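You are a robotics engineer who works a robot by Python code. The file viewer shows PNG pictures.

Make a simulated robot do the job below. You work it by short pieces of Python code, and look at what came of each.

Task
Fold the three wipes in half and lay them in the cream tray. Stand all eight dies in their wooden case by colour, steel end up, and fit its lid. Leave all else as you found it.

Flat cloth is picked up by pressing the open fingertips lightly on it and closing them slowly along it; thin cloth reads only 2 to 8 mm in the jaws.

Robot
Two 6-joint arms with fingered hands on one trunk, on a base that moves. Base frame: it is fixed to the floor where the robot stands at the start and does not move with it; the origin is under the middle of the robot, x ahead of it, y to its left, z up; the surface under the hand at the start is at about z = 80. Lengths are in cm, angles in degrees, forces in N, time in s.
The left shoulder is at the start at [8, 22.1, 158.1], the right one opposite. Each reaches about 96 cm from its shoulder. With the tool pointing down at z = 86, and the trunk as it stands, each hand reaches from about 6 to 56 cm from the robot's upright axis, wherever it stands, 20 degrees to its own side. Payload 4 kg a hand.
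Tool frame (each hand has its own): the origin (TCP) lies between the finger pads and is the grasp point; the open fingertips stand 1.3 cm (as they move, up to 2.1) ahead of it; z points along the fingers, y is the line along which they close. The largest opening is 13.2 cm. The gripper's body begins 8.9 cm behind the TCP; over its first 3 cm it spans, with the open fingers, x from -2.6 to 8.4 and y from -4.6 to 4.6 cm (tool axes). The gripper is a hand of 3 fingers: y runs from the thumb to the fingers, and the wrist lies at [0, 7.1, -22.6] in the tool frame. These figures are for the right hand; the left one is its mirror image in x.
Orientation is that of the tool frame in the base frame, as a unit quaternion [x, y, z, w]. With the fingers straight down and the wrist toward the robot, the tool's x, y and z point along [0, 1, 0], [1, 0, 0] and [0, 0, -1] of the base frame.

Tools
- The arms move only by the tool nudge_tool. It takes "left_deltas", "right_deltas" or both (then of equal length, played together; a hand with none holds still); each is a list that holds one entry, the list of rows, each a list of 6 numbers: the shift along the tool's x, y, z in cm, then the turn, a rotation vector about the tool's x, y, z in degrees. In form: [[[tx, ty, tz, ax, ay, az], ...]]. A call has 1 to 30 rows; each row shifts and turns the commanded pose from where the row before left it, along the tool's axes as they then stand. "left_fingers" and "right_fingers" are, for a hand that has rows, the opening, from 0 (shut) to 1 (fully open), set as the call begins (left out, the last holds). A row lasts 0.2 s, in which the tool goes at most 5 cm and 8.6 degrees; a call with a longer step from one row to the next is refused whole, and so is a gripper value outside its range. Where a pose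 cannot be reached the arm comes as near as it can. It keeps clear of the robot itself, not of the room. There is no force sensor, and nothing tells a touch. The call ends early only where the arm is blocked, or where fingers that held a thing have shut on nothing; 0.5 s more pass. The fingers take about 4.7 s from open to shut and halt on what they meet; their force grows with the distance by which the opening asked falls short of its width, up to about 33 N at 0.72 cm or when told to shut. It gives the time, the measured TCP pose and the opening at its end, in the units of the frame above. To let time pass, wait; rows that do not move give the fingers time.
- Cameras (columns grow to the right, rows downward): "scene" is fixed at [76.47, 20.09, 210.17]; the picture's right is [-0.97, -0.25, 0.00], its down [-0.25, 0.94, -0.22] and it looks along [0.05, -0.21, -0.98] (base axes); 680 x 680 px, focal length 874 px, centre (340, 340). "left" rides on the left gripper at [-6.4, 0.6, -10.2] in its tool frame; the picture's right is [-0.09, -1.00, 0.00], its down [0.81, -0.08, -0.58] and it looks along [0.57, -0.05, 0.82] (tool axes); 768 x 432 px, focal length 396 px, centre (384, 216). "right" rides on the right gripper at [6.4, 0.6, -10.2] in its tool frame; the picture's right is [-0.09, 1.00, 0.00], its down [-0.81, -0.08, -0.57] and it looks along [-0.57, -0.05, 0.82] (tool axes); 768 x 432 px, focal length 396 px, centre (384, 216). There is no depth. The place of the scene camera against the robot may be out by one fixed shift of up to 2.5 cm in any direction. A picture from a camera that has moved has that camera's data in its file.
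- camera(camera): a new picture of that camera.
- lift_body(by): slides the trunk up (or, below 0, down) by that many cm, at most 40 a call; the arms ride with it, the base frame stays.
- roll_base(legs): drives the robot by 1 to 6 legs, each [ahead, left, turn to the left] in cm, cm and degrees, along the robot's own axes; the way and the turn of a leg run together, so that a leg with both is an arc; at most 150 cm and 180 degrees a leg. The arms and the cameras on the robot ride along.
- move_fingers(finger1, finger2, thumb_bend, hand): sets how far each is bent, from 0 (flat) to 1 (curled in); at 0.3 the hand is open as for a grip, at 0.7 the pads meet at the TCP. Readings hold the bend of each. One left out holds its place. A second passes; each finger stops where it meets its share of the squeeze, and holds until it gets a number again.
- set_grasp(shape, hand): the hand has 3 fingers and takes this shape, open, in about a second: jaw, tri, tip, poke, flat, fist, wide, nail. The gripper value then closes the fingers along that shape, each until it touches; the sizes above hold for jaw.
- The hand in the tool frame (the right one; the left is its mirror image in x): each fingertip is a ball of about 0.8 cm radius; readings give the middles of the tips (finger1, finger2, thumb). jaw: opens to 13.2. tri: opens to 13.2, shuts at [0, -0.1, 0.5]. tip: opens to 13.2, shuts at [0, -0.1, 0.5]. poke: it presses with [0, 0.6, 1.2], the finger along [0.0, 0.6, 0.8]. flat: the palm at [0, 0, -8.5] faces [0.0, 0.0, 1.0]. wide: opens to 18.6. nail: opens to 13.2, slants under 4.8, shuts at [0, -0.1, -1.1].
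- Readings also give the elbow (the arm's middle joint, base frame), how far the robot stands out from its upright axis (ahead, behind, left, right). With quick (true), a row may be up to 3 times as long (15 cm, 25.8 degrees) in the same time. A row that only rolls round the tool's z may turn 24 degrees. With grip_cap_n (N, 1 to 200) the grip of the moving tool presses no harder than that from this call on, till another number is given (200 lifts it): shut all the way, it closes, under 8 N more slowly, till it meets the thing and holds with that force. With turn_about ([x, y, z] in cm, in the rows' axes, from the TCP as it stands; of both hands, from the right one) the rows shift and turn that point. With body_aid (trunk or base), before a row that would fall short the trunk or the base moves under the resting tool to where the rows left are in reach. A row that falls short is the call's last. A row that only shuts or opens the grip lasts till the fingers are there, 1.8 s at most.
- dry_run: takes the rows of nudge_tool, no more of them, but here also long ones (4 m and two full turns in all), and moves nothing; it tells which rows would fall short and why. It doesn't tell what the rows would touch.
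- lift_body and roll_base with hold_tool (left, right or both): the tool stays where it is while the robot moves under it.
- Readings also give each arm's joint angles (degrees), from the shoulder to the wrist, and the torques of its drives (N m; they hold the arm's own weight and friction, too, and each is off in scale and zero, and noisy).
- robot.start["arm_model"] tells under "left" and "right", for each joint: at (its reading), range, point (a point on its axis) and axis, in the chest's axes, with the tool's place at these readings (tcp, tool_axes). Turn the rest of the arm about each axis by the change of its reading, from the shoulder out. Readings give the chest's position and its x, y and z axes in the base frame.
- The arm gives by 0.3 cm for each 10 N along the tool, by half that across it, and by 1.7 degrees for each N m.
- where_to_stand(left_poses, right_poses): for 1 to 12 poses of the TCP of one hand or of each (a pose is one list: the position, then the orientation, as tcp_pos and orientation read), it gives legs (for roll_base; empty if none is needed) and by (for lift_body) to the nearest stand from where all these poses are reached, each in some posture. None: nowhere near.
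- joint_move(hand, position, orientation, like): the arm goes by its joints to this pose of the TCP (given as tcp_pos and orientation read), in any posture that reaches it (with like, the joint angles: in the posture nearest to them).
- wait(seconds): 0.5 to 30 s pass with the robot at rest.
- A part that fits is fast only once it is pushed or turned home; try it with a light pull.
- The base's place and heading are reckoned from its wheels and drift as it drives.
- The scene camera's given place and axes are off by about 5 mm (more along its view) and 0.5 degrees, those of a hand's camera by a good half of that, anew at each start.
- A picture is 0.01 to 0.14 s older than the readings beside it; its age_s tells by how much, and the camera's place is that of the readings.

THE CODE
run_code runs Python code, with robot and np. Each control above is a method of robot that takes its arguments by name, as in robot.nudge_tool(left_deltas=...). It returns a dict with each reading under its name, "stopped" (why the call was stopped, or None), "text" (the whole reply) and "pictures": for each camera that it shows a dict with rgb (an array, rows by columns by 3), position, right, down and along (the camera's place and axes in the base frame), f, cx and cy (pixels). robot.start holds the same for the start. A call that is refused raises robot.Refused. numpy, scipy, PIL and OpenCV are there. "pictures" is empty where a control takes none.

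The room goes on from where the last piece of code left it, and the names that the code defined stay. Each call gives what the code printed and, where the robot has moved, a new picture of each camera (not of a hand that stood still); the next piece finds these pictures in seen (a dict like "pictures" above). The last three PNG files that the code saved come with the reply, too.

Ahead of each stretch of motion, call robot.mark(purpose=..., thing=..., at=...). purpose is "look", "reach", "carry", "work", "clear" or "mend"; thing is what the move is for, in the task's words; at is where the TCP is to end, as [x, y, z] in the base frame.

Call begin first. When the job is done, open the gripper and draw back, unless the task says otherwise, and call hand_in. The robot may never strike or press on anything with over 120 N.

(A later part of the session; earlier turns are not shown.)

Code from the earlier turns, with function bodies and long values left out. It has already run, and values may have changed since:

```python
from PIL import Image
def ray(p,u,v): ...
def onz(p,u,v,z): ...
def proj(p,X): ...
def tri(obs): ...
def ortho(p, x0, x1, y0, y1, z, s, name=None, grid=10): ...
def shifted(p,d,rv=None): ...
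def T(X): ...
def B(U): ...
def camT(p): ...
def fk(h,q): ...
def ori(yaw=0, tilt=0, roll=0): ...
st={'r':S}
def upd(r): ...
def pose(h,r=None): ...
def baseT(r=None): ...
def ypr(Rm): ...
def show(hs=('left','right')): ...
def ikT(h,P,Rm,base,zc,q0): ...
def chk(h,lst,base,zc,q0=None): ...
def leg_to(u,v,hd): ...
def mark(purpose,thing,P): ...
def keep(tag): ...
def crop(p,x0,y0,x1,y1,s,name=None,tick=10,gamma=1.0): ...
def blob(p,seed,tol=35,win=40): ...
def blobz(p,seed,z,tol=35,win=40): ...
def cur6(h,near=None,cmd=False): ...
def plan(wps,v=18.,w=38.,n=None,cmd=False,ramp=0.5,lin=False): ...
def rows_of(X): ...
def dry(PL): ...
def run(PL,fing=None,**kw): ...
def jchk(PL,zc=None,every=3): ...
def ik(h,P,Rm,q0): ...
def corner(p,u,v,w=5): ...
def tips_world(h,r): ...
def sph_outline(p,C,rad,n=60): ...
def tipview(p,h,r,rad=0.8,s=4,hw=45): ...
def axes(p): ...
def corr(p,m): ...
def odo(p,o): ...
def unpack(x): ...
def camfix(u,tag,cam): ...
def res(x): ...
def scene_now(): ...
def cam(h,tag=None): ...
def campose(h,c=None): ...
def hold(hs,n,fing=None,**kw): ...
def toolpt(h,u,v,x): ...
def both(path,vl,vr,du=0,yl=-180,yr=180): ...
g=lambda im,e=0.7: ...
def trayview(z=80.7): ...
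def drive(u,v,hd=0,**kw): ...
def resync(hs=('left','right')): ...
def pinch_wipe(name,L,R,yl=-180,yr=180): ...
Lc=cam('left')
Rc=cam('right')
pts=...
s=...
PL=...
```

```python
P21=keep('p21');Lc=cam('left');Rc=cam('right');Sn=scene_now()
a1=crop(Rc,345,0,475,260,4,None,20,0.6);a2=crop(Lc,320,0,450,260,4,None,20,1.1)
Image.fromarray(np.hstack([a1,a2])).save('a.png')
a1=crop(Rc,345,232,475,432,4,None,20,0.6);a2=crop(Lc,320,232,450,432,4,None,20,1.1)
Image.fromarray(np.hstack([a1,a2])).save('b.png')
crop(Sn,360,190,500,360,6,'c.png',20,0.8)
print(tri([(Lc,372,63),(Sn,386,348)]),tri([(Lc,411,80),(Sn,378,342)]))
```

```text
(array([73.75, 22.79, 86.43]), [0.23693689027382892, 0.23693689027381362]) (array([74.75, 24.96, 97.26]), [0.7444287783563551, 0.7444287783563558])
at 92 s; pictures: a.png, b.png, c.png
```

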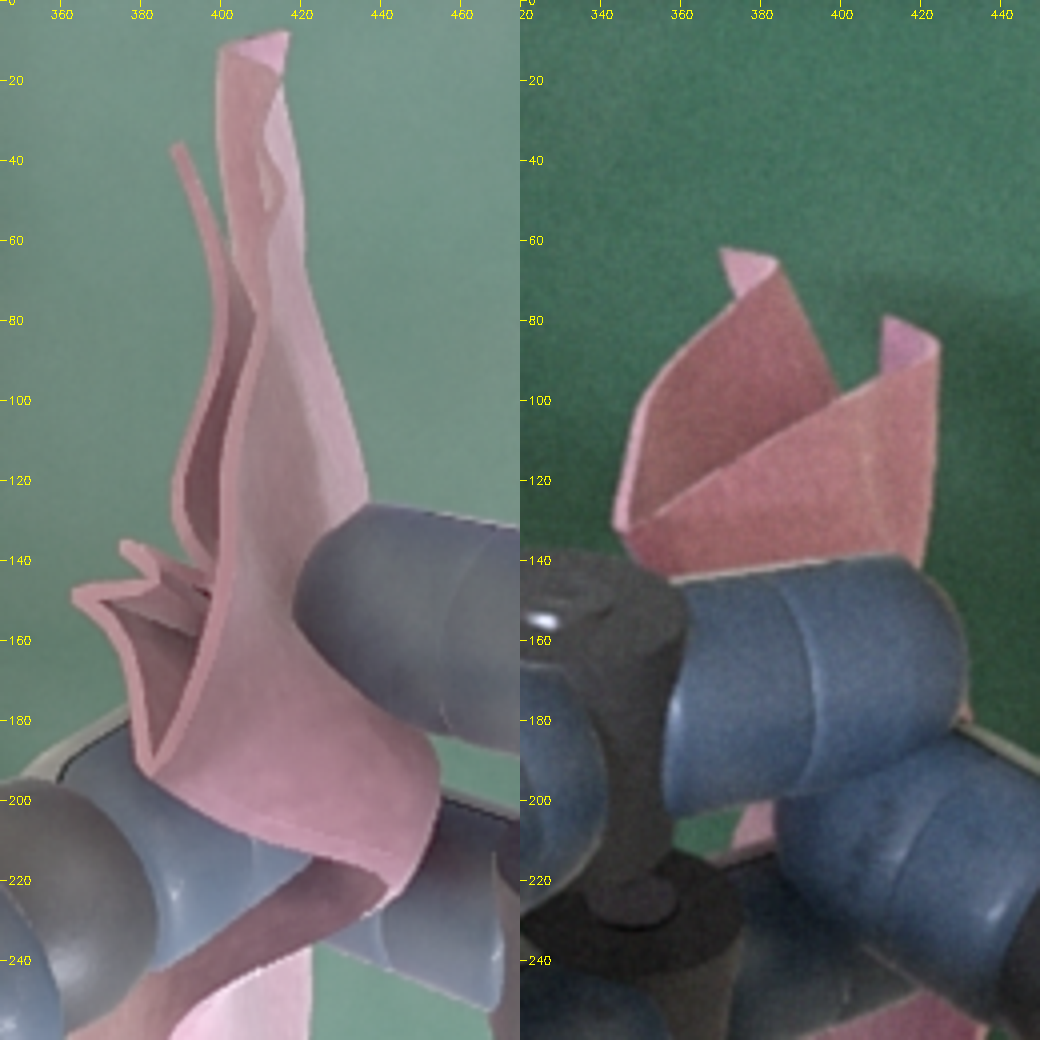

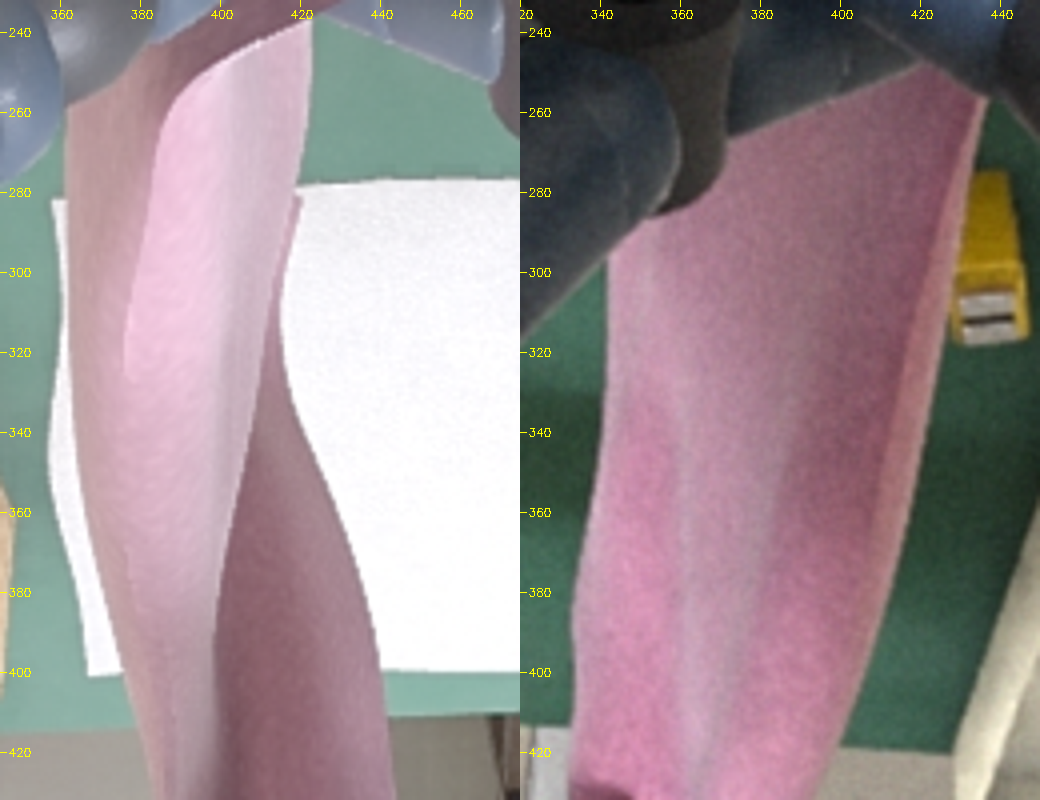

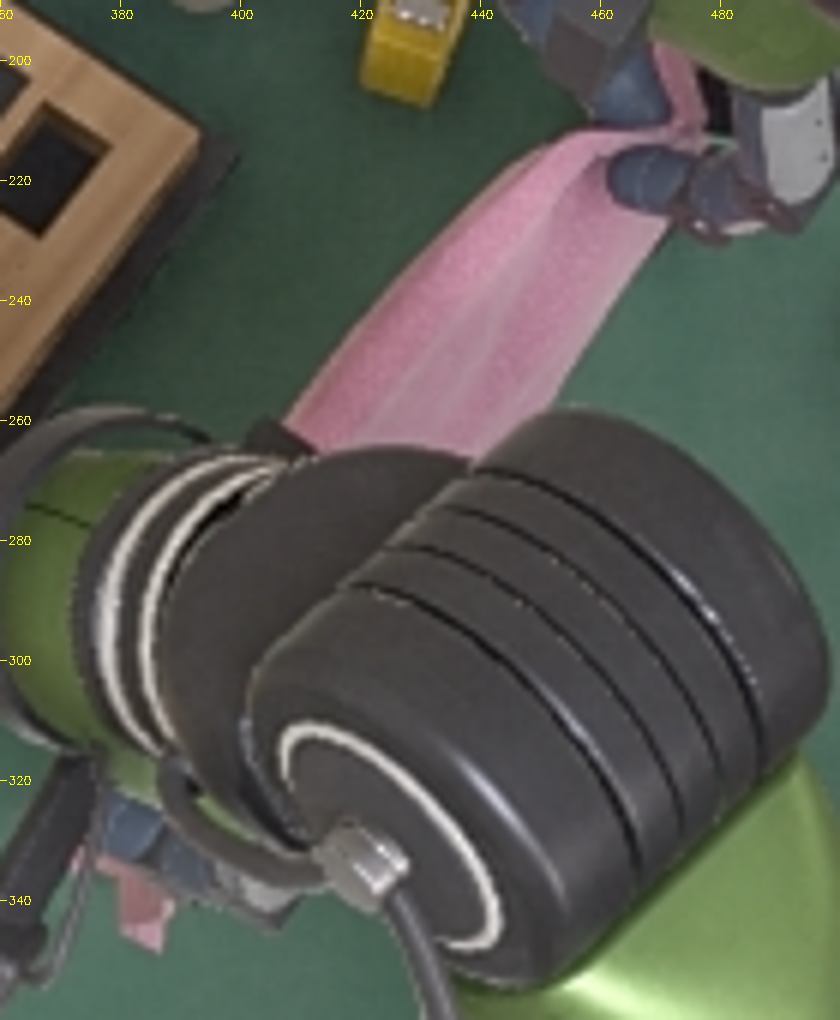

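```python
mark('carry','pink wipe',(91,-25,85))
PL=plan({'left':[(90,23.15,103,-180,6,0)],'right':[(90,4.25,103,180,6,0)]},v=10,ramp=0.7,cmd=True);jchk(PL);run(PL)
drive(22.1,-14.3,0);show()
```

```text
left max err 0.00 min [ -20.   15.    0.   96.  -13.  -98. -168.] max [ -15.   30.    0.  121.  -11.  -82. -166.] step [1. 2. 0. 3. 0. 2. 0.]
right max err 0.00 min [ -18.   15.    0.   97.  -11.  -98. -169.] max [ -13.   30.    0.  122.   -9.  -82. -168.] step [1. 2. 0. 3. 0. 2. 0.]
t 97.7 base [ 22.03 -14.27  -0.09] chest z 138.01 out [73.0, 29.0, 31.0, 31.0]
left [ 90.11  -5.84 102.91] yaw/tilt/roll [179.75   6.04  -0.16] w 0.66 q [-15.5, 30.2, 0.0, 96.2, -11.0, -81.4, -167.6] 
    tips [[-1.24, -0.15, -0.2], [1.24, -0.58, 0.18], [-0.01, -0.51, -0.26]] bend [0.75, 0.76, 0.67] tq [2.02, 23.14, 0.0, 4.13, -0.44, 0.27, -0.07]
right [ 90.09 -24.66 102.96] yaw/tilt/roll [179.76   6.01  -0.  ] w 0.53 q [-12.9, 29.4, 0.0, 97.8, -9.7, -81.9, -169.3] 
    tips [[1.19, 1.59, 0.26], [-1.11, 1.32, 0.54], [0.01, 0.3, -0.03]] bend [0.66, 0.68, 0.72] tq [0.6, 15.95, -0.77, 5.89, -0.28, 0.48, -0.17]
at 98 s; pictures: scene, right, left
```

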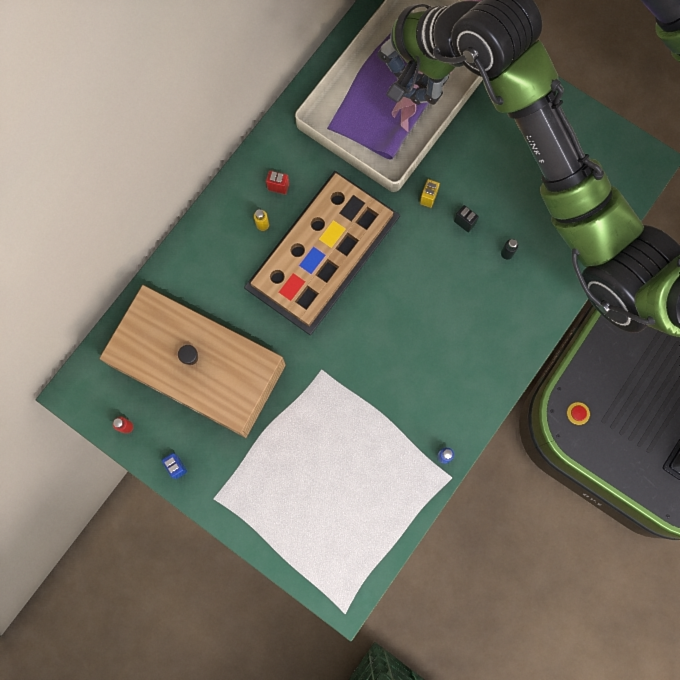

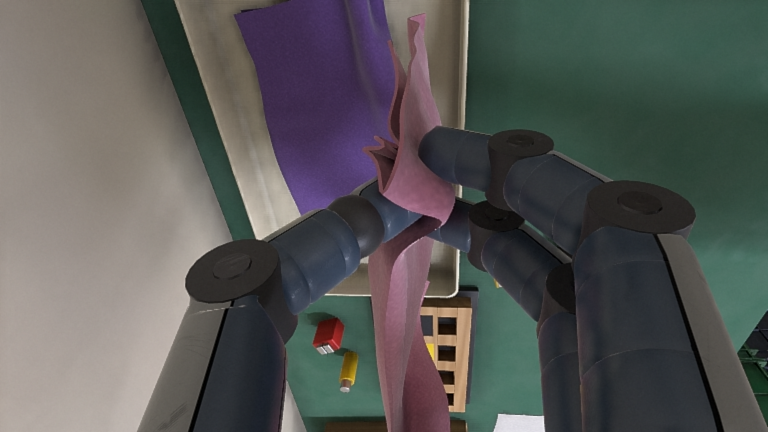

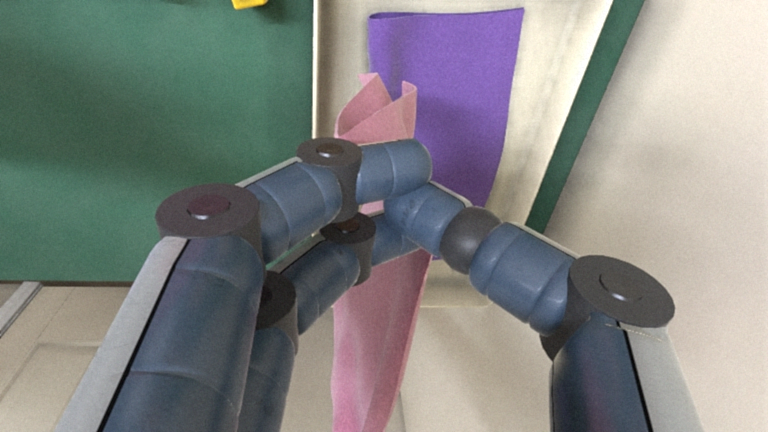

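```python
P22=keep('p22');Lc=cam('left');Rc=cam('right');Sn=scene_now()
print('purple FL',onz(Lc,524,8,80.85),onz(Sn,328.5,128,80.85),'FR',onz(Rc,234,15,80.9),onz(Sn,405,10,80.9))
print('near-left corner',tri([(Lc,360,75),(Sn,407,131)]),tri([(Lc,360,75),(Rc,429,281)]))
a1=crop(Sn,375,70,445,150,8,None,10,0.9);a2=crop(Lc,320,60,440,188,5,None,20,1.1)
Image.fromarray(np.hstack([a1,a2])).save('a.png')
a1=crop(Rc,345,232,475,432,4,None,20,0.6);a2=crop(Lc,320,232,450,432,4,None,20,1.1)
Image.fromarray(np.hstack([a1,a2])).save('b.png')
```

```text
purple FL [102.4   -2.84  80.85] [102.06  -2.42  80.85] FR [104.07 -27.42  80.9 ] [103.89 -26.78  80.9 ]
near-left corner (array([90.2 , -6.91, 86.25]), [0.12358363181955133, 0.12358363181955936]) (array([89.87, -6.42, 88.32]), [0.10339324025425942, 0.10339324025426547])
at 98 s; pictures: a.png, b.png
```

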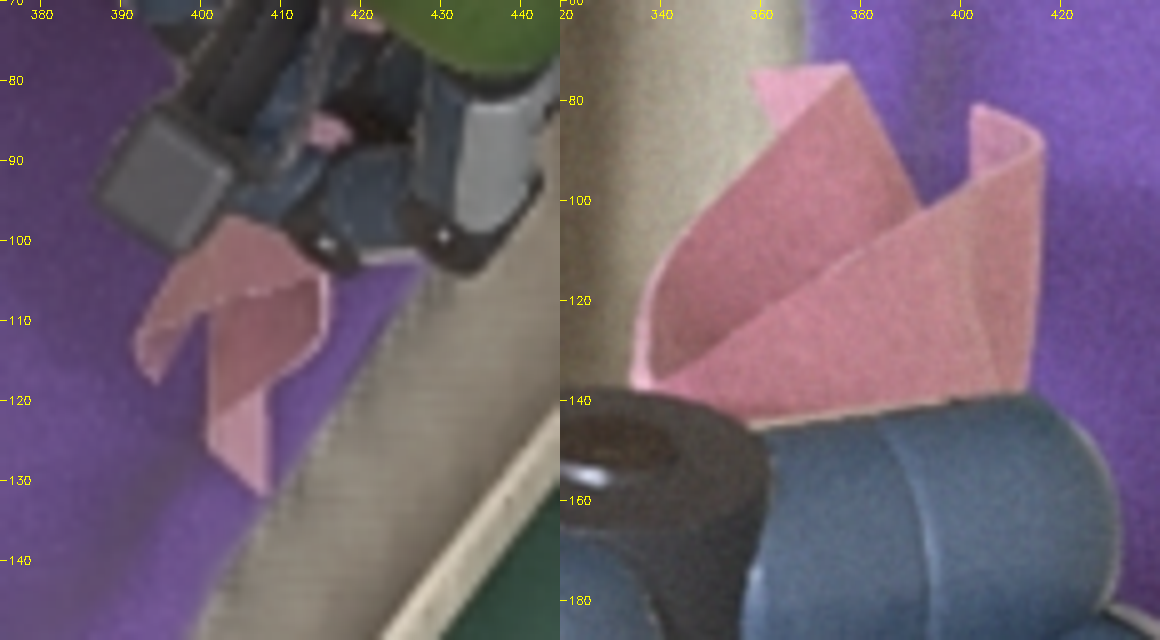

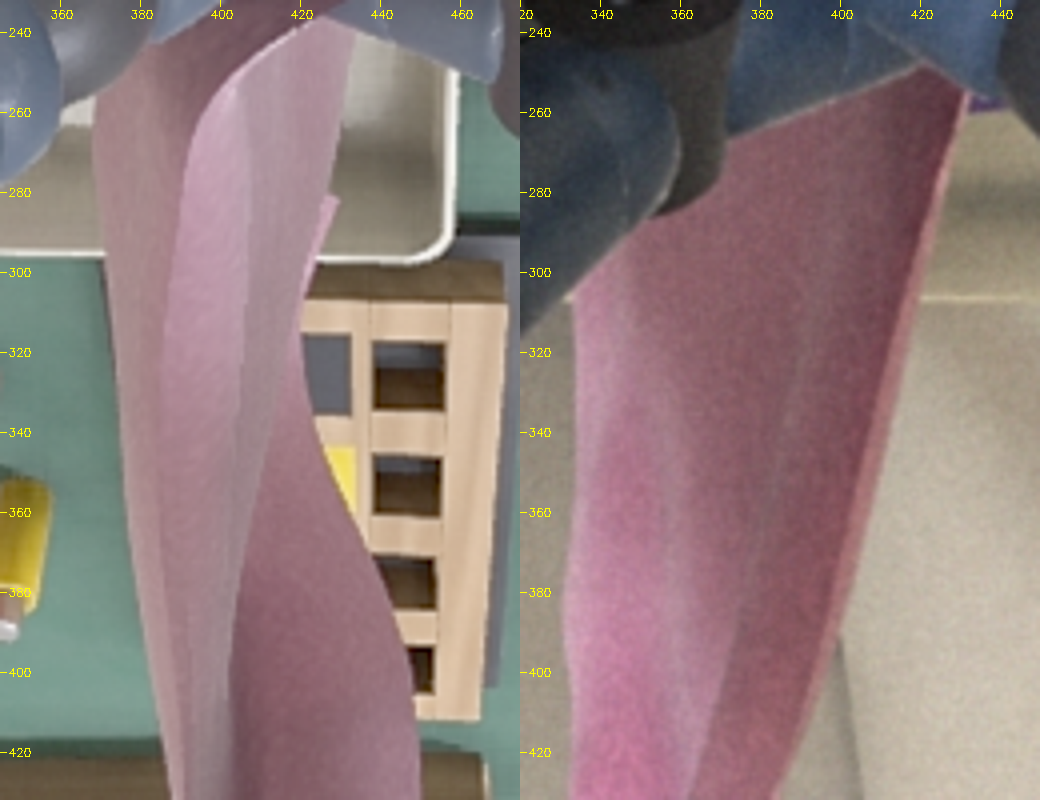

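```python
resync()
PL=plan(both([(99,102,12),(104,100,15),(105,97,15),(103.5,94.7,14),(97.7,89.9,8),(93.2,86.3,2),(91.2,85.0,0)],-6.4,-25.35),v=8,ramp=0.8,cmd=True)
jchk(PL);print(len(PL['left']))
mark('carry','pink wipe',(91.2,-6.4,85));run(PL);show()
```

```text
left max err 0.00 min [ -15.   28.    0.   56.  -14.  -81. -168.] max [ -13.   45.    0.   96.  -11.  -47. -162.] step [0. 2. 0. 5. 1. 4. 1.]
right max err 0.00 min [ -13.   27.    0.   58.  -11.  -82. -170.] max [ -10.   44.    0.   97.   -9.  -48. -166.] step [0. 2. 0. 4. 0. 4. 1.]
28
t 103.8 base [ 22.03 -14.27  -0.09] chest z 138.01 out [75.0, 29.0, 31.0, 30.0]
left [91.15 -6.4  84.98] yaw/tilt/roll [-179.7     0.09   -0.07] w 0.66 q [-15.4, 28.1, 0.0, 69.9, -11.5, -59.3, -162.1] 
    tips [[-1.24, -0.15, -0.2], [1.24, -0.58, 0.18], [-0.01, -0.51, -0.26]] bend [0.75, 0.76, 0.67] tq [1.55, 22.41, -0.01, 4.85, -0.43, 0.09, -0.01]
right [ 91.16 -25.2   85.1 ] yaw/tilt/roll [179.79   0.31  -0.36] w 0.51 q [-11.5, 26.3, 0.0, 73.0, -9.1, -59.7, -166.6] 
    tips [[1.19, 1.59, 0.26], [-1.19, 1.2, 0.51], [0.01, 0.3, -0.03]] bend [0.66, 0.68, 0.72] tq [1.2, 15.85, -1.0, 6.67, -0.39, 0.31, -0.11]
at 104 s; pictures: scene, right, left
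```

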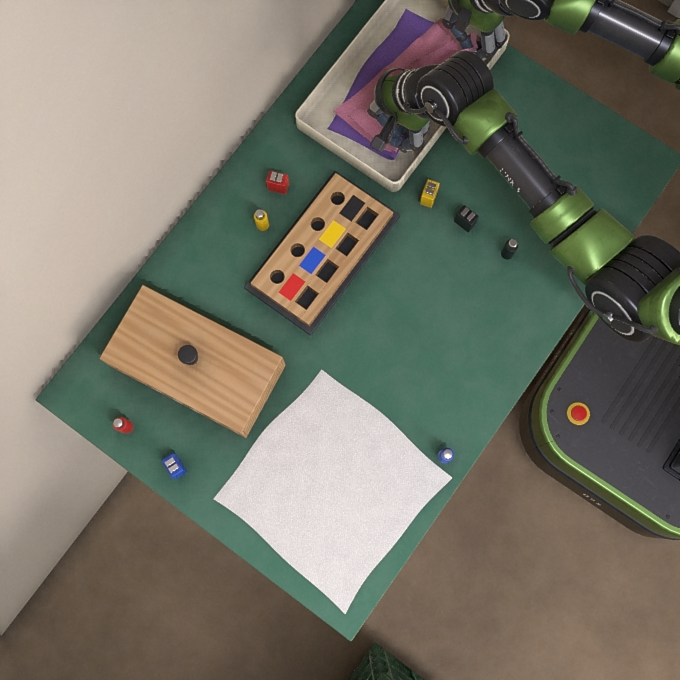

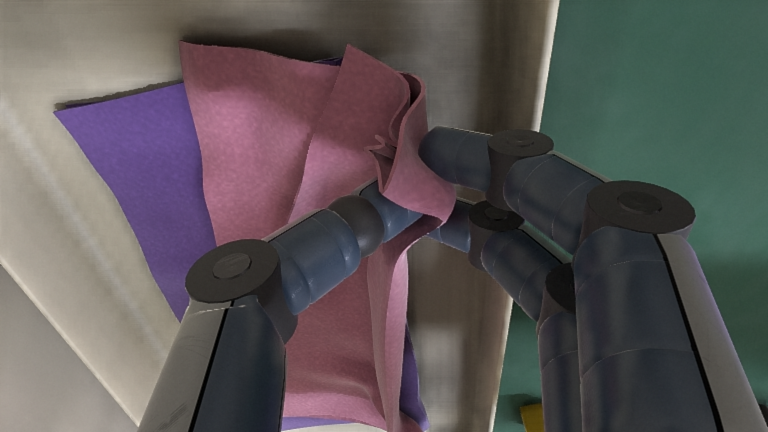

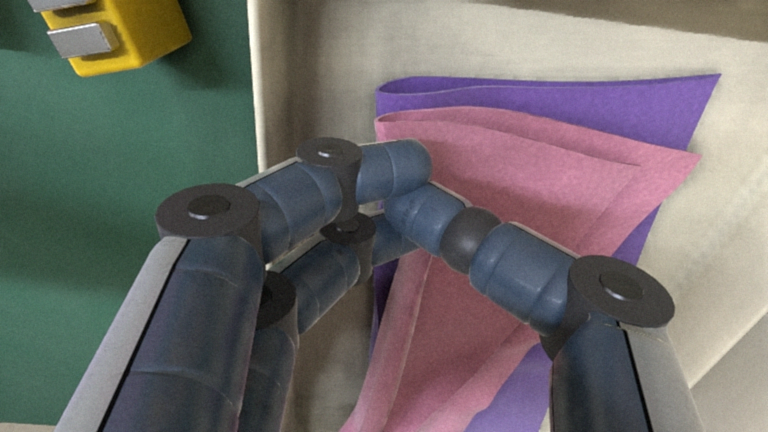

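```python
P23=keep('p23');Lc=cam('left');Rc=cam('right');Sn=scene_now()
trayview(81.1)
crop(Rc,160,20,480,300,3,'b.png',20,0.55)
print('R bottom',onz(Rc,179,42,81.1),'top',onz(Rc,348,44,81.8),'L bottom',onz(Lc,701,155,81.1),'top',onz(Lc,641,166,81.3))
```

```text
R bottom [ 98.13 -29.52  81.1 ] top [ 92.33 -29.05  81.8 ] L bottom [103.05  -5.7   81.1 ] top [100.84  -6.3   81.3 ]
at 104 s; pictures: a.png, b.png
```

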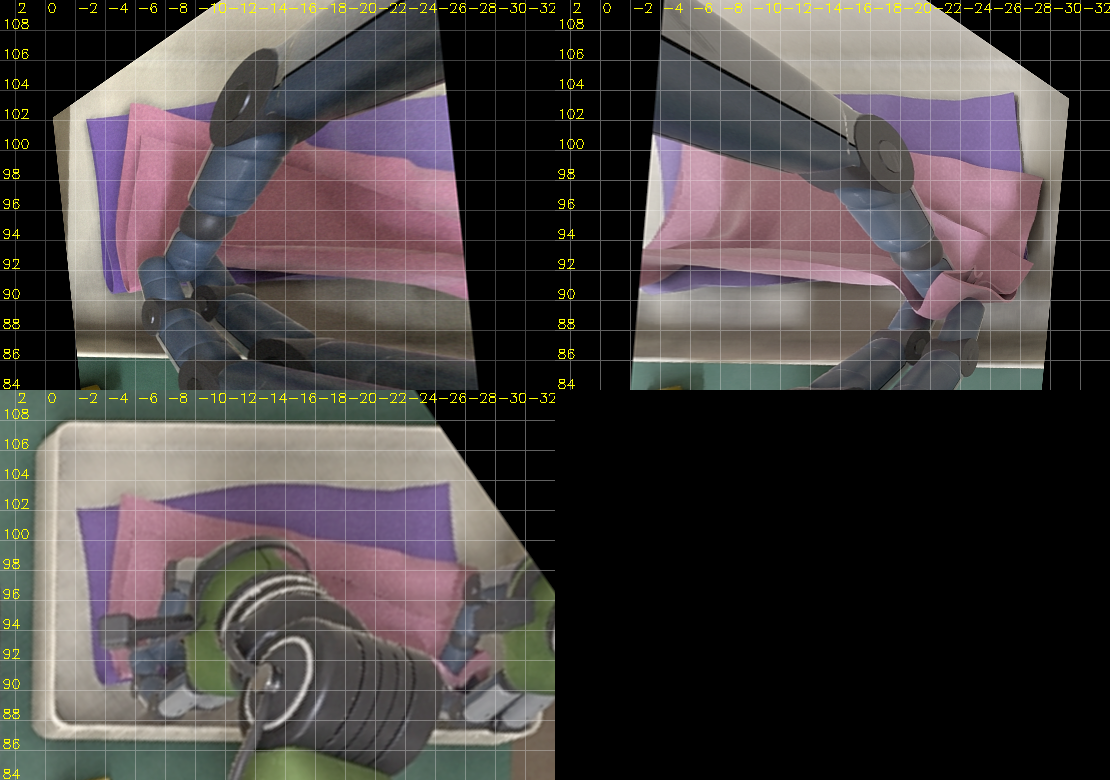

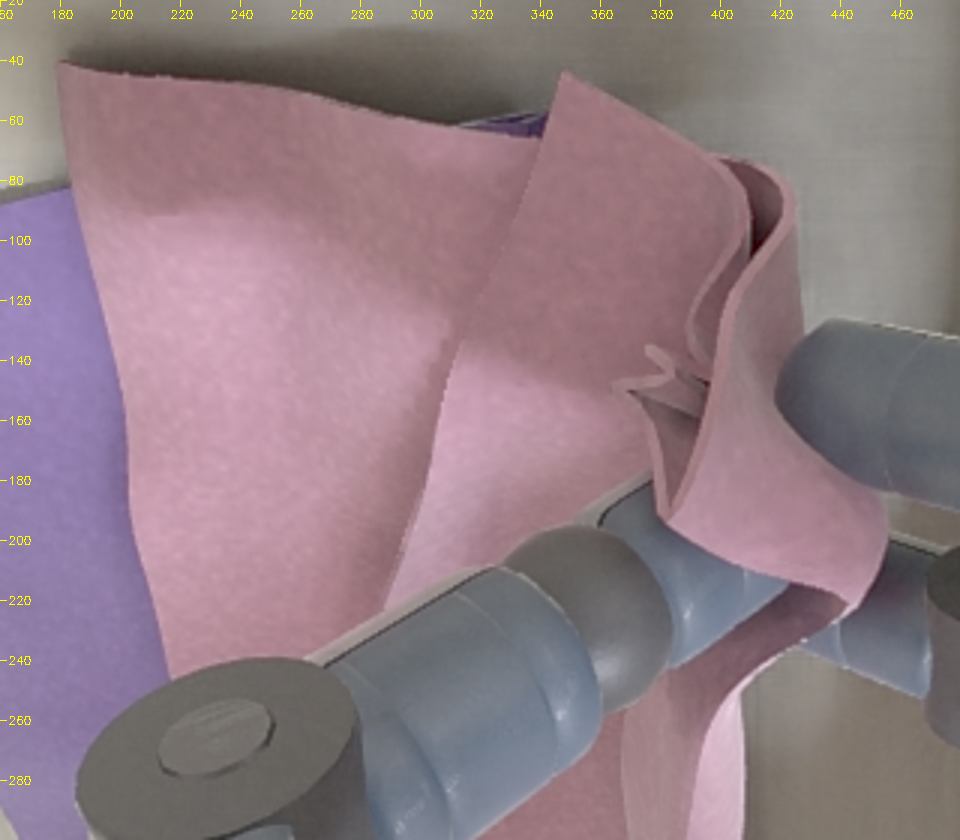

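```python
mark('mend','pink wipe',(95,-23.8,84.4))
Lp=[(96,91,5),(102.5,97.3,13),(104.8,97,15),(103.3,94.7,14),(101,92.7,12),(96,88.6,6),(91.3,85,0)]
Rp=[(96,91,5),(102.5,97.3,13),(104.9,97,15),(104.9,94.7,15),(104.4,92.4,15),(100,88.3,10),(95,84.4,5)]
vs=[-6.3,-5.7,-5.2,-5.2,-5.2,-5.2,-5.2];dv=[18.9,18.9,18.8,18.8,18.6,18.5,18.6]
PL=plan({'left':[(u,v,z,-180,t,0) for (u,z,t),v in zip(Lp,vs)],'right':[(u,v-d,z,180,t,0) for (u,z,t),v,d in zip(Rp,vs,dv)]},v=8.5,ramp=0.6,cmd=True)
jchk(PL);print(len(PL['left']),np.round(np.linalg.norm(PL['left'][:,:3]-PL['right'][:,:3],axis=1),1))
run(PL);show()
```

```text
left max err 0.00 min [ -15.   28.    0.   58.  -13.  -60. -165.] max [ -12.   44.    0.   70.  -10.  -48. -163.] step [1. 2. 0. 4. 0. 4. 0.]
right max err 0.00 min [ -13.   27.    0.   53.  -14.  -60. -168.] max [ -11.   44.    0.   72.   -9.  -42. -162.] step [0. 2. 0. 5. 1. 4. 1.]
27 [19.  18.9 18.9 18.9 18.9 18.9 18.9 18.9 18.9 18.9 18.9 18.9 18.9 18.8 18.8 18.9 18.9 18.9 19.  19.  18.9 18.9 18.9 19.  19.  19.  19. ]
t 109.5 base [ 22.03 -14.27  -0.09] chest z 138.01 out [77.0, 29.0, 31.0, 31.0]
left [91.31 -5.18 84.95] yaw/tilt/roll [-179.96    0.03   -0.16] w 0.66 q [-14.0, 27.8, 0.0, 70.3, -10.2, -59.2, -163.9] 
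    tips [[-1.24, -0.15, -0.2], [1.24, -0.58, 0.18], [-0.01, -0.51, -0.26]] bend [0.75, 0.76, 0.67] tq [1.55, 23.41, 0.06, 4.37, -0.18, 0.28, -0.01]
right [ 94.95 -23.63  84.53] yaw/tilt/roll [179.85   5.12  -0.07] w 0.51 q [-12.6, 30.2, 0.0, 64.5, -11.8, -50.8, -163.4] 
    tips [[1.19, 1.59, 0.26], [-1.19, 1.2, 0.51], [0.01, 0.3, -0.03]] bend [0.66, 0.68, 0.72] tq [0.61, 17.11, -0.61, 6.49, -0.33, 0.42, -0.14]
at 109 s; pictures: scene, right, left
```

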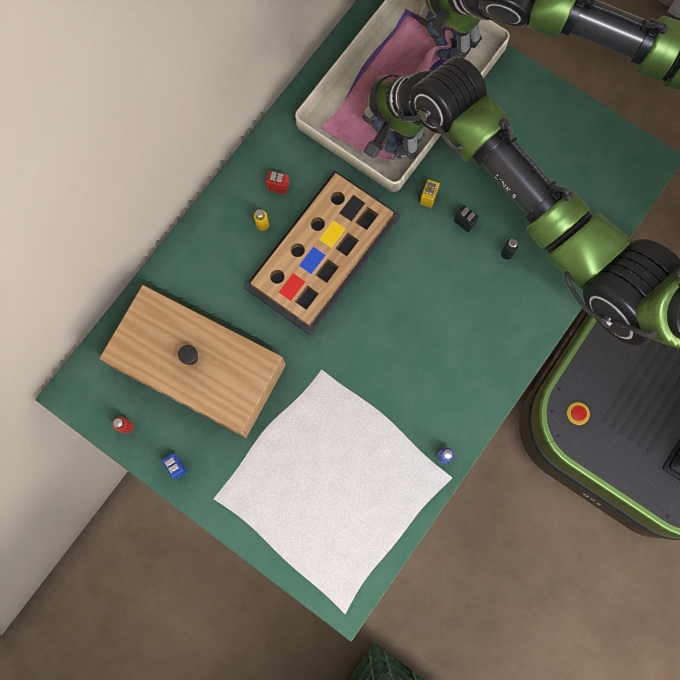

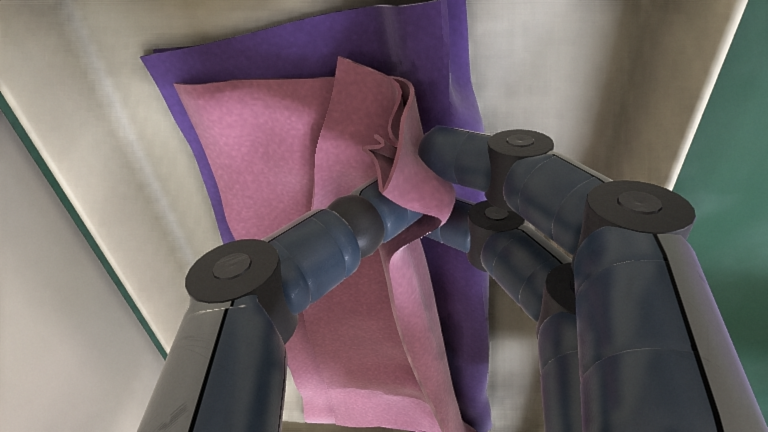

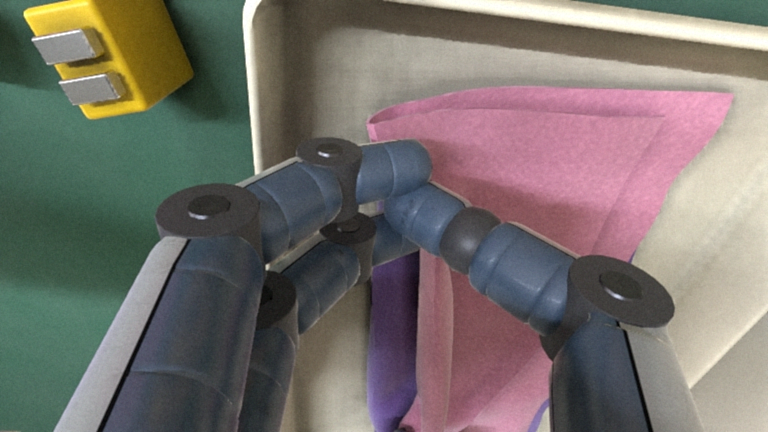

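```python
P24=keep('p24')
mark('clear','pink wipe',(91.5,-23.8,85.3))
X={'left':np.array([[91.3,-5.2,85,-180,0,0]]*8),'right':np.array([[u,-23.8,z,180,5,0] for u,z in((95,84.4),(94.8,84.4),(94.3,84.4),(93.6,84.5),(92.8,84.6),(92.1,84.8),(91.6,85.1),(91.4,85.3))])}
run(X,fing={'left':0.21,'right':0.21});show()
```

```text
t 111.5 base [ 22.03 -14.27  -0.09] chest z 138.01 out [76.0, 29.0, 31.0, 31.0]
left [91.27 -5.15 84.95] yaw/tilt/roll [-179.96    0.03   -0.16] w 2.82 q [-14.0, 27.8, 0.0, 70.4, -10.2, -59.2, -164.0] 
    tips [[-1.2, 2.14, 0.52], [1.14, 2.18, 0.51], [0.04, -2.28, 0.43]] bend [0.62, 0.62, 0.61] tq [1.34, 23.11, 0.11, 4.63, 0.01, 0.2, 0.0]
right [ 91.34 -23.62  85.38] yaw/tilt/roll [179.85   5.12  -0.07] w 2.93 q [-13.4, 24.0, 0.0, 75.8, -11.8, -55.9, -163.7] 
    tips [[1.26, 2.19, 0.53], [-1.18, 2.17, 0.56], [-0.02, -2.31, 0.51]] bend [0.62, 0.62, 0.61] tq [1.05, 15.87, -0.83, 6.59, -0.19, 0.44, -0.13]
at 112 s; pictures: scene, right, left
```

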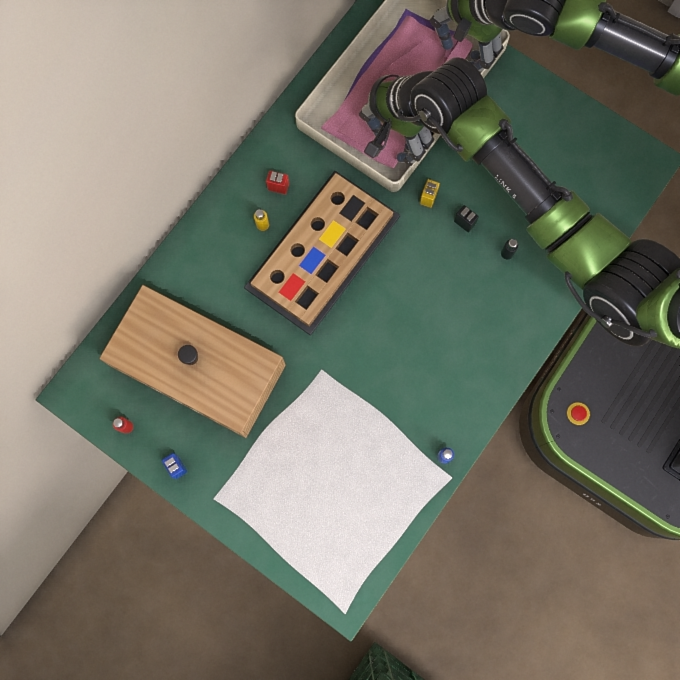

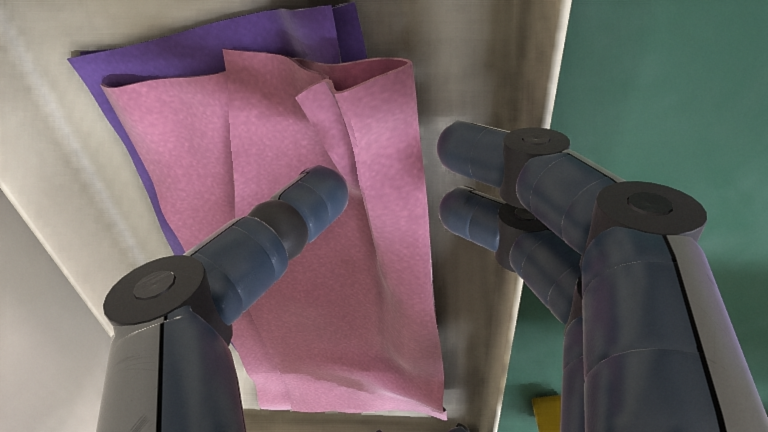

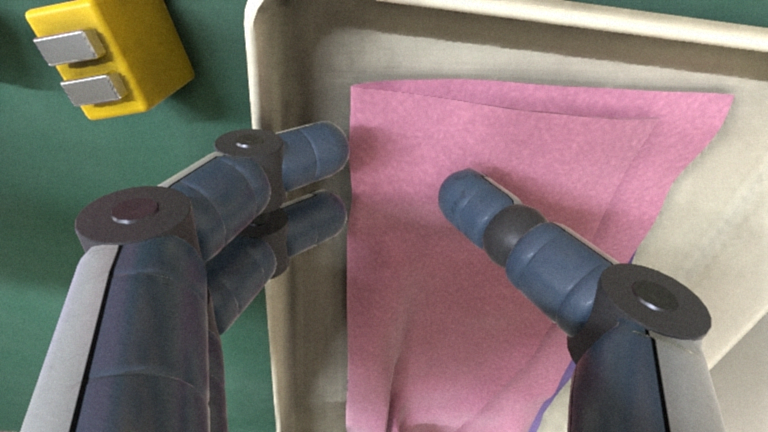

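```python
P25=keep('p25');Lc=cam('left');Rc=cam('right');Sn=scene_now()
trayview(81.2)
rt,rb=onz(Rc,222,50,81.3),onz(Rc,101,86,81.1);lt,lb=onz(Lc,660,119,81.2),onz(Lc,735,94,80.9)
print(rt,rb,'pleat',onz(Rc,296,97,82),onz(Rc,232,180,81.3),'|',lt,lb,onz(Lc,600,235,81.25))
def tcp_for_tip(tip,o,off): return np.array(tip)-ori(*o)@np.array(off)
oL,oR=(-180,12,0.2),(180,12,0.2);off=(0,1.45,0.52)
def tp(tip,o): return tuple(tcp_for_tip(tip,o,off))+tuple(o)
zs=81.25+0.8
Ls=np.array([98.8,-6.6]);Rs=np.array([95.9,-23.2])
mark('reach','pink wipe',tp((*Rs,zs),oR)[:3])
PL=plan({'left':[tp((96.5,-6.4,84.6),oL),tp((*Ls,83.2),oL),tp((*Ls,zs),oL)],'right':[tp((94.5,-23.4,85.3),oR),tp((*Rs,83.6),oR),tp((*Rs,zs),oR)]},v=6,ramp=0.6,cmd=True);jchk(PL);run(PL,fing=0.1);show()
mark('work','pink wipe',tp((Rs[0]+5.3,Rs[1],zs),oR)[:3])
PL=plan({'left':[tp((*(Ls+[0.8,0.3]),zs),oL)],'right':[tp((*(Rs+[1.8,0]),zs),oR)]},v=2.5,ramp=0.4,cmd=True);run(PL);show()
```

```text
[ 97.53 -27.44  81.3 ] [103.02 -26.47  81.1 ] pleat [ 94.96 -25.81  82.  ] [ 98.91 -22.14  81.3 ] | [100.79  -3.25  81.2 ] [103.19  -2.21  80.9 ] [100.77  -8.51  81.25]
left max err 0.00 min [ -14.   28.    0.   46.  -20.  -59. -164.] max [ -14.   38.    0.   70.  -10.  -35. -155.] step [0. 2. 0. 5. 1. 3. 1.]
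right max err 0.00 min [ -14.   25.    0.   58.  -16.  -56. -164.] max [ -13.   31.    0.   75.  -12.  -39. -159.] step [0. 1. 0. 3. 1. 2. 1.]
t 115.3 base [ 22.03 -14.27  -0.09] chest z 138.02 out [83.0, 29.0, 31.0, 31.0]
left [100.    -6.56  82.89] yaw/tilt/roll [179.95  12.01   0.18] w 1.34 q [-14.5, 37.7, 0.0, 46.9, -20.1, -35.0, -154.5] 
    tips [[-1.17, 1.38, 0.47], [1.18, 1.45, 0.5], [0.02, -1.57, 0.39]] bend [0.66, 0.67, 0.66] tq [1.4, 27.13, 0.02, 4.61, -0.17, 0.41, 0.01]
right [ 97.1  -23.05  82.97] yaw/tilt/roll [179.94  11.95   0.08] w 1.36 q [-13.2, 30.1, 0.0, 60.1, -16.5, -39.9, -158.9] 
    tips [[1.24, 1.45, 0.52], [-1.18, 1.47, 0.45], [-0.04, -1.58, 0.4]] bend [0.66, 0.66, 0.66] tq [0.95, 17.57, -0.93, 6.42, -0.18, 0.58, -0.1]
t 116.8 base [ 22.03 -14.27  -0.09] chest z 138.02 out [84.0, 29.0, 31.0, 31.0]
left [100.89  -6.25  82.88] yaw/tilt/roll [179.95  12.01   0.18] w 1.34 q [-14.0, 39.8, 0.0, 43.2, -20.4, -33.3, -154.3] 
    tips [[-1.17, 1.38, 0.47], [1.18, 1.45, 0.5], [0.02, -1.57, 0.39]] bend [0.66, 0.67, 0.66] tq [1.4, 27.5, 0.16, 4.28, -0.11, 0.37, 0.03]
right [ 98.95 -23.06  82.98] yaw/tilt/roll [179.94  11.95   0.08] w 1.36 q [-12.7, 33.9, 0.0, 53.8, -16.9, -37.4, -158.3] 
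    tips [[1.24, 1.45, 0.52], [-1.18, 1.47, 0.45], [-0.04, -1.58, 0.4]] bend [0.66, 0.66, 0.66] tq [1.25, 18.6, -0.57, 6.28, -0.33, 0.69, -0.02]
at 117 s; pictures: scene, right, left, a.png
```

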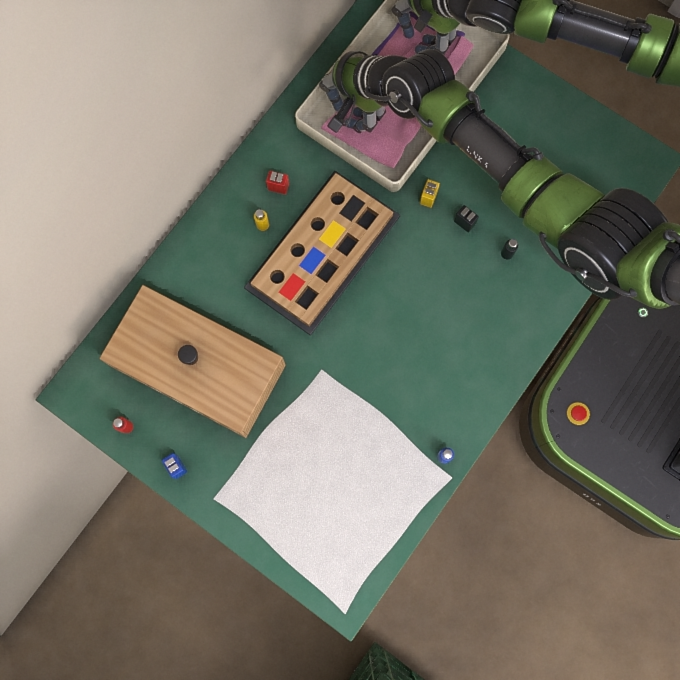

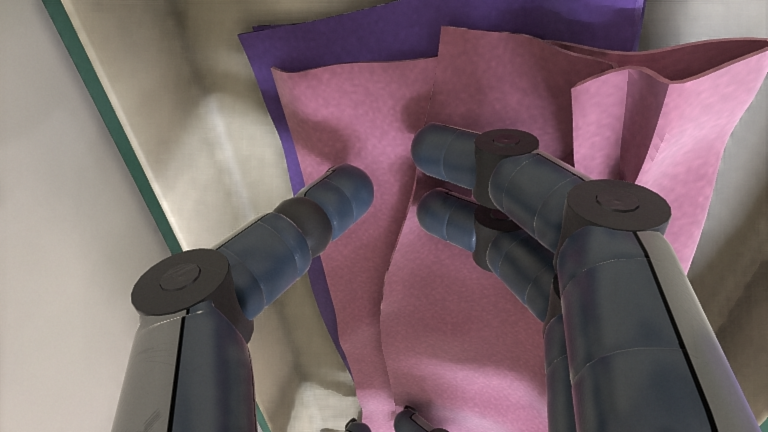

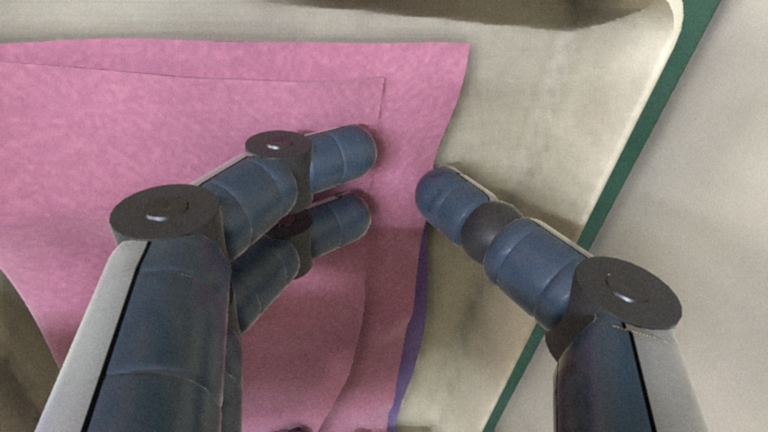

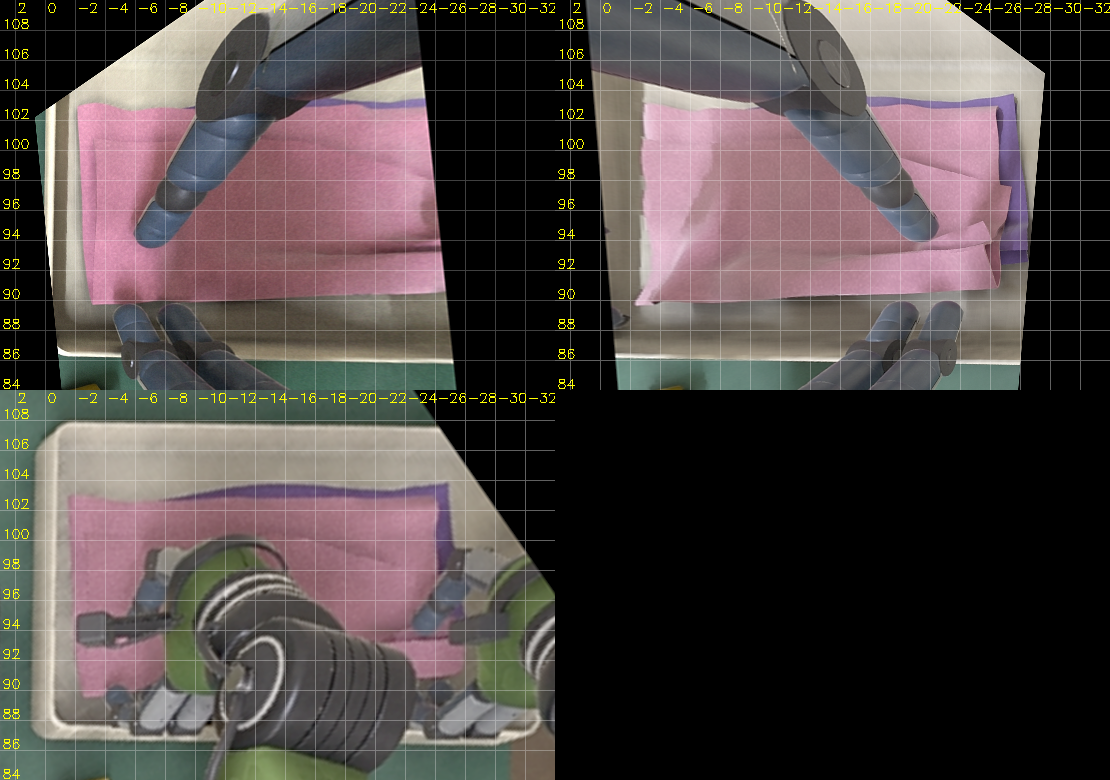

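```python
P26=keep('p26');Lc=cam('left');Rc=cam('right');Lp_=cam('left','p25');Rp_=cam('right','p25')
print('R top',onz(Rc,441,26,81.3),tri([(Rc,441,26),(Rp_,222,50)]))
print('R bot',onz(Rc,270,68,81.1),tri([(Rc,270,68),(Rp_,101,86)]))
print('R purple',tri([(Rc,238,35),(Rp_,68,59)]))
print('pleat',tri([(Rc,571,88),(Rp_,296,97)]))
print('L top',onz(Lc,385,77,81.2),tri([(Lc,385,77),(Lp_,660,119)]))
print('L bot',onz(Lc,470,43,80.9),tri([(Lc,470,43),(Lp_,735,94)]))
for h in('left','right'):
    p,Rm=campose(h);print(h,np.array(st['r'][h+'_fingertips'])@Rm.T+p)
crop(Rc,380,10,768,260,3,'a.png',20,0.55)
```

```text
R top [ 97.63 -27.51  81.3 ] (array([ 97.65, -27.43,  81.06]), [0.03653571121919688, 0.03653571121920682])
R bot [103.09 -26.56  81.1 ] (array([103.25, -26.45,  80.83]), [0.0453000908406647, 0.045300090840665275])
R purple (array([104.04, -27.52,  80.85]), [0.021085205099975177, 0.021085205099978088])
pleat (array([ 94.48, -26.31,  83.33]), [0.08177691216284064, 0.08177691216284486])
L top [100.75  -3.25  81.2 ] (array([100.73,  -3.23,  81.28]), [0.0023083495686610556, 0.0023083495686630514])
L bot [103.26  -2.27  80.9 ] (array([103.33,  -2.27,  80.75]), [0.029155895604266877, 0.029155895604265875])
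left [[ 99.65  -5.1   82.15]
 [ 99.59  -7.45  82.1 ]
 [102.52  -6.3   82.84]]
right [[ 97.7  -24.41  82.08]
 [ 97.67 -21.99  82.15]
 [100.64 -23.14  82.83]]
at 117 s; pictures: a.png
```

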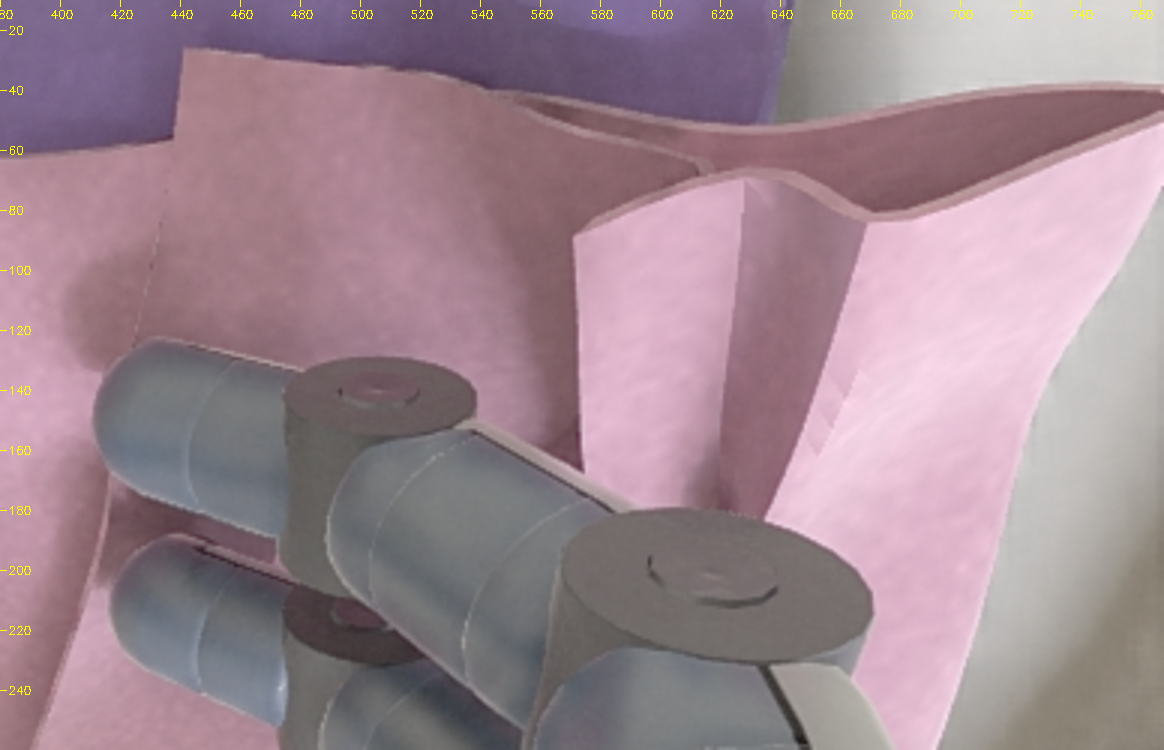

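```python
zs=81.85
Ls=np.array([99.6,-6.3]);Rs=np.array([97.0,-23.2])
PL=plan({'left':[tp((*Ls,zs+0.1),oL),tp((*Ls,zs),oL),tp((*(Ls+[0.9,0.35]),zs),oL)],'right':[tp((*Rs,zs+0.2),oR),tp((*Rs,zs-0.03),oR),tp((*(Rs+[1.9,0.3]),zs-0.03),oR)]},v=2.2,ramp=0.3,cmd=True,lin=True);run(PL);show()
```

```text
t 118.8 base [ 22.03 -14.27  -0.09] chest z 138.01 out [85.0, 29.0, 31.0, 31.0]
left [101.77  -5.89  82.65] yaw/tilt/roll [179.95  12.01   0.18] w 1.34 q [-13.5, 42.4, 0.0, 38.1, -21.1, -30.8, -153.6] 
    tips [[-1.17, 1.38, 0.47], [1.18, 1.45, 0.5], [0.02, -1.57, 0.39]] bend [0.66, 0.67, 0.66] tq [1.66, 28.41, 0.05, 4.71, 0.04, 0.27, -0.04]
right [100.13 -22.79  82.75] yaw/tilt/roll [179.94  11.95   0.08] w 1.36 q [-12.7, 36.9, 0.0, 48.2, -18.0, -35.0, -157.0] 
    tips [[1.24, 1.45, 0.52], [-1.18, 1.47, 0.45], [-0.04, -1.58, 0.4]] bend [0.66, 0.66, 0.66] tq [1.24, 19.5, -0.73, 5.93, -0.14, 0.59, -0.14]
at 119 s; pictures: scene, right, left
```

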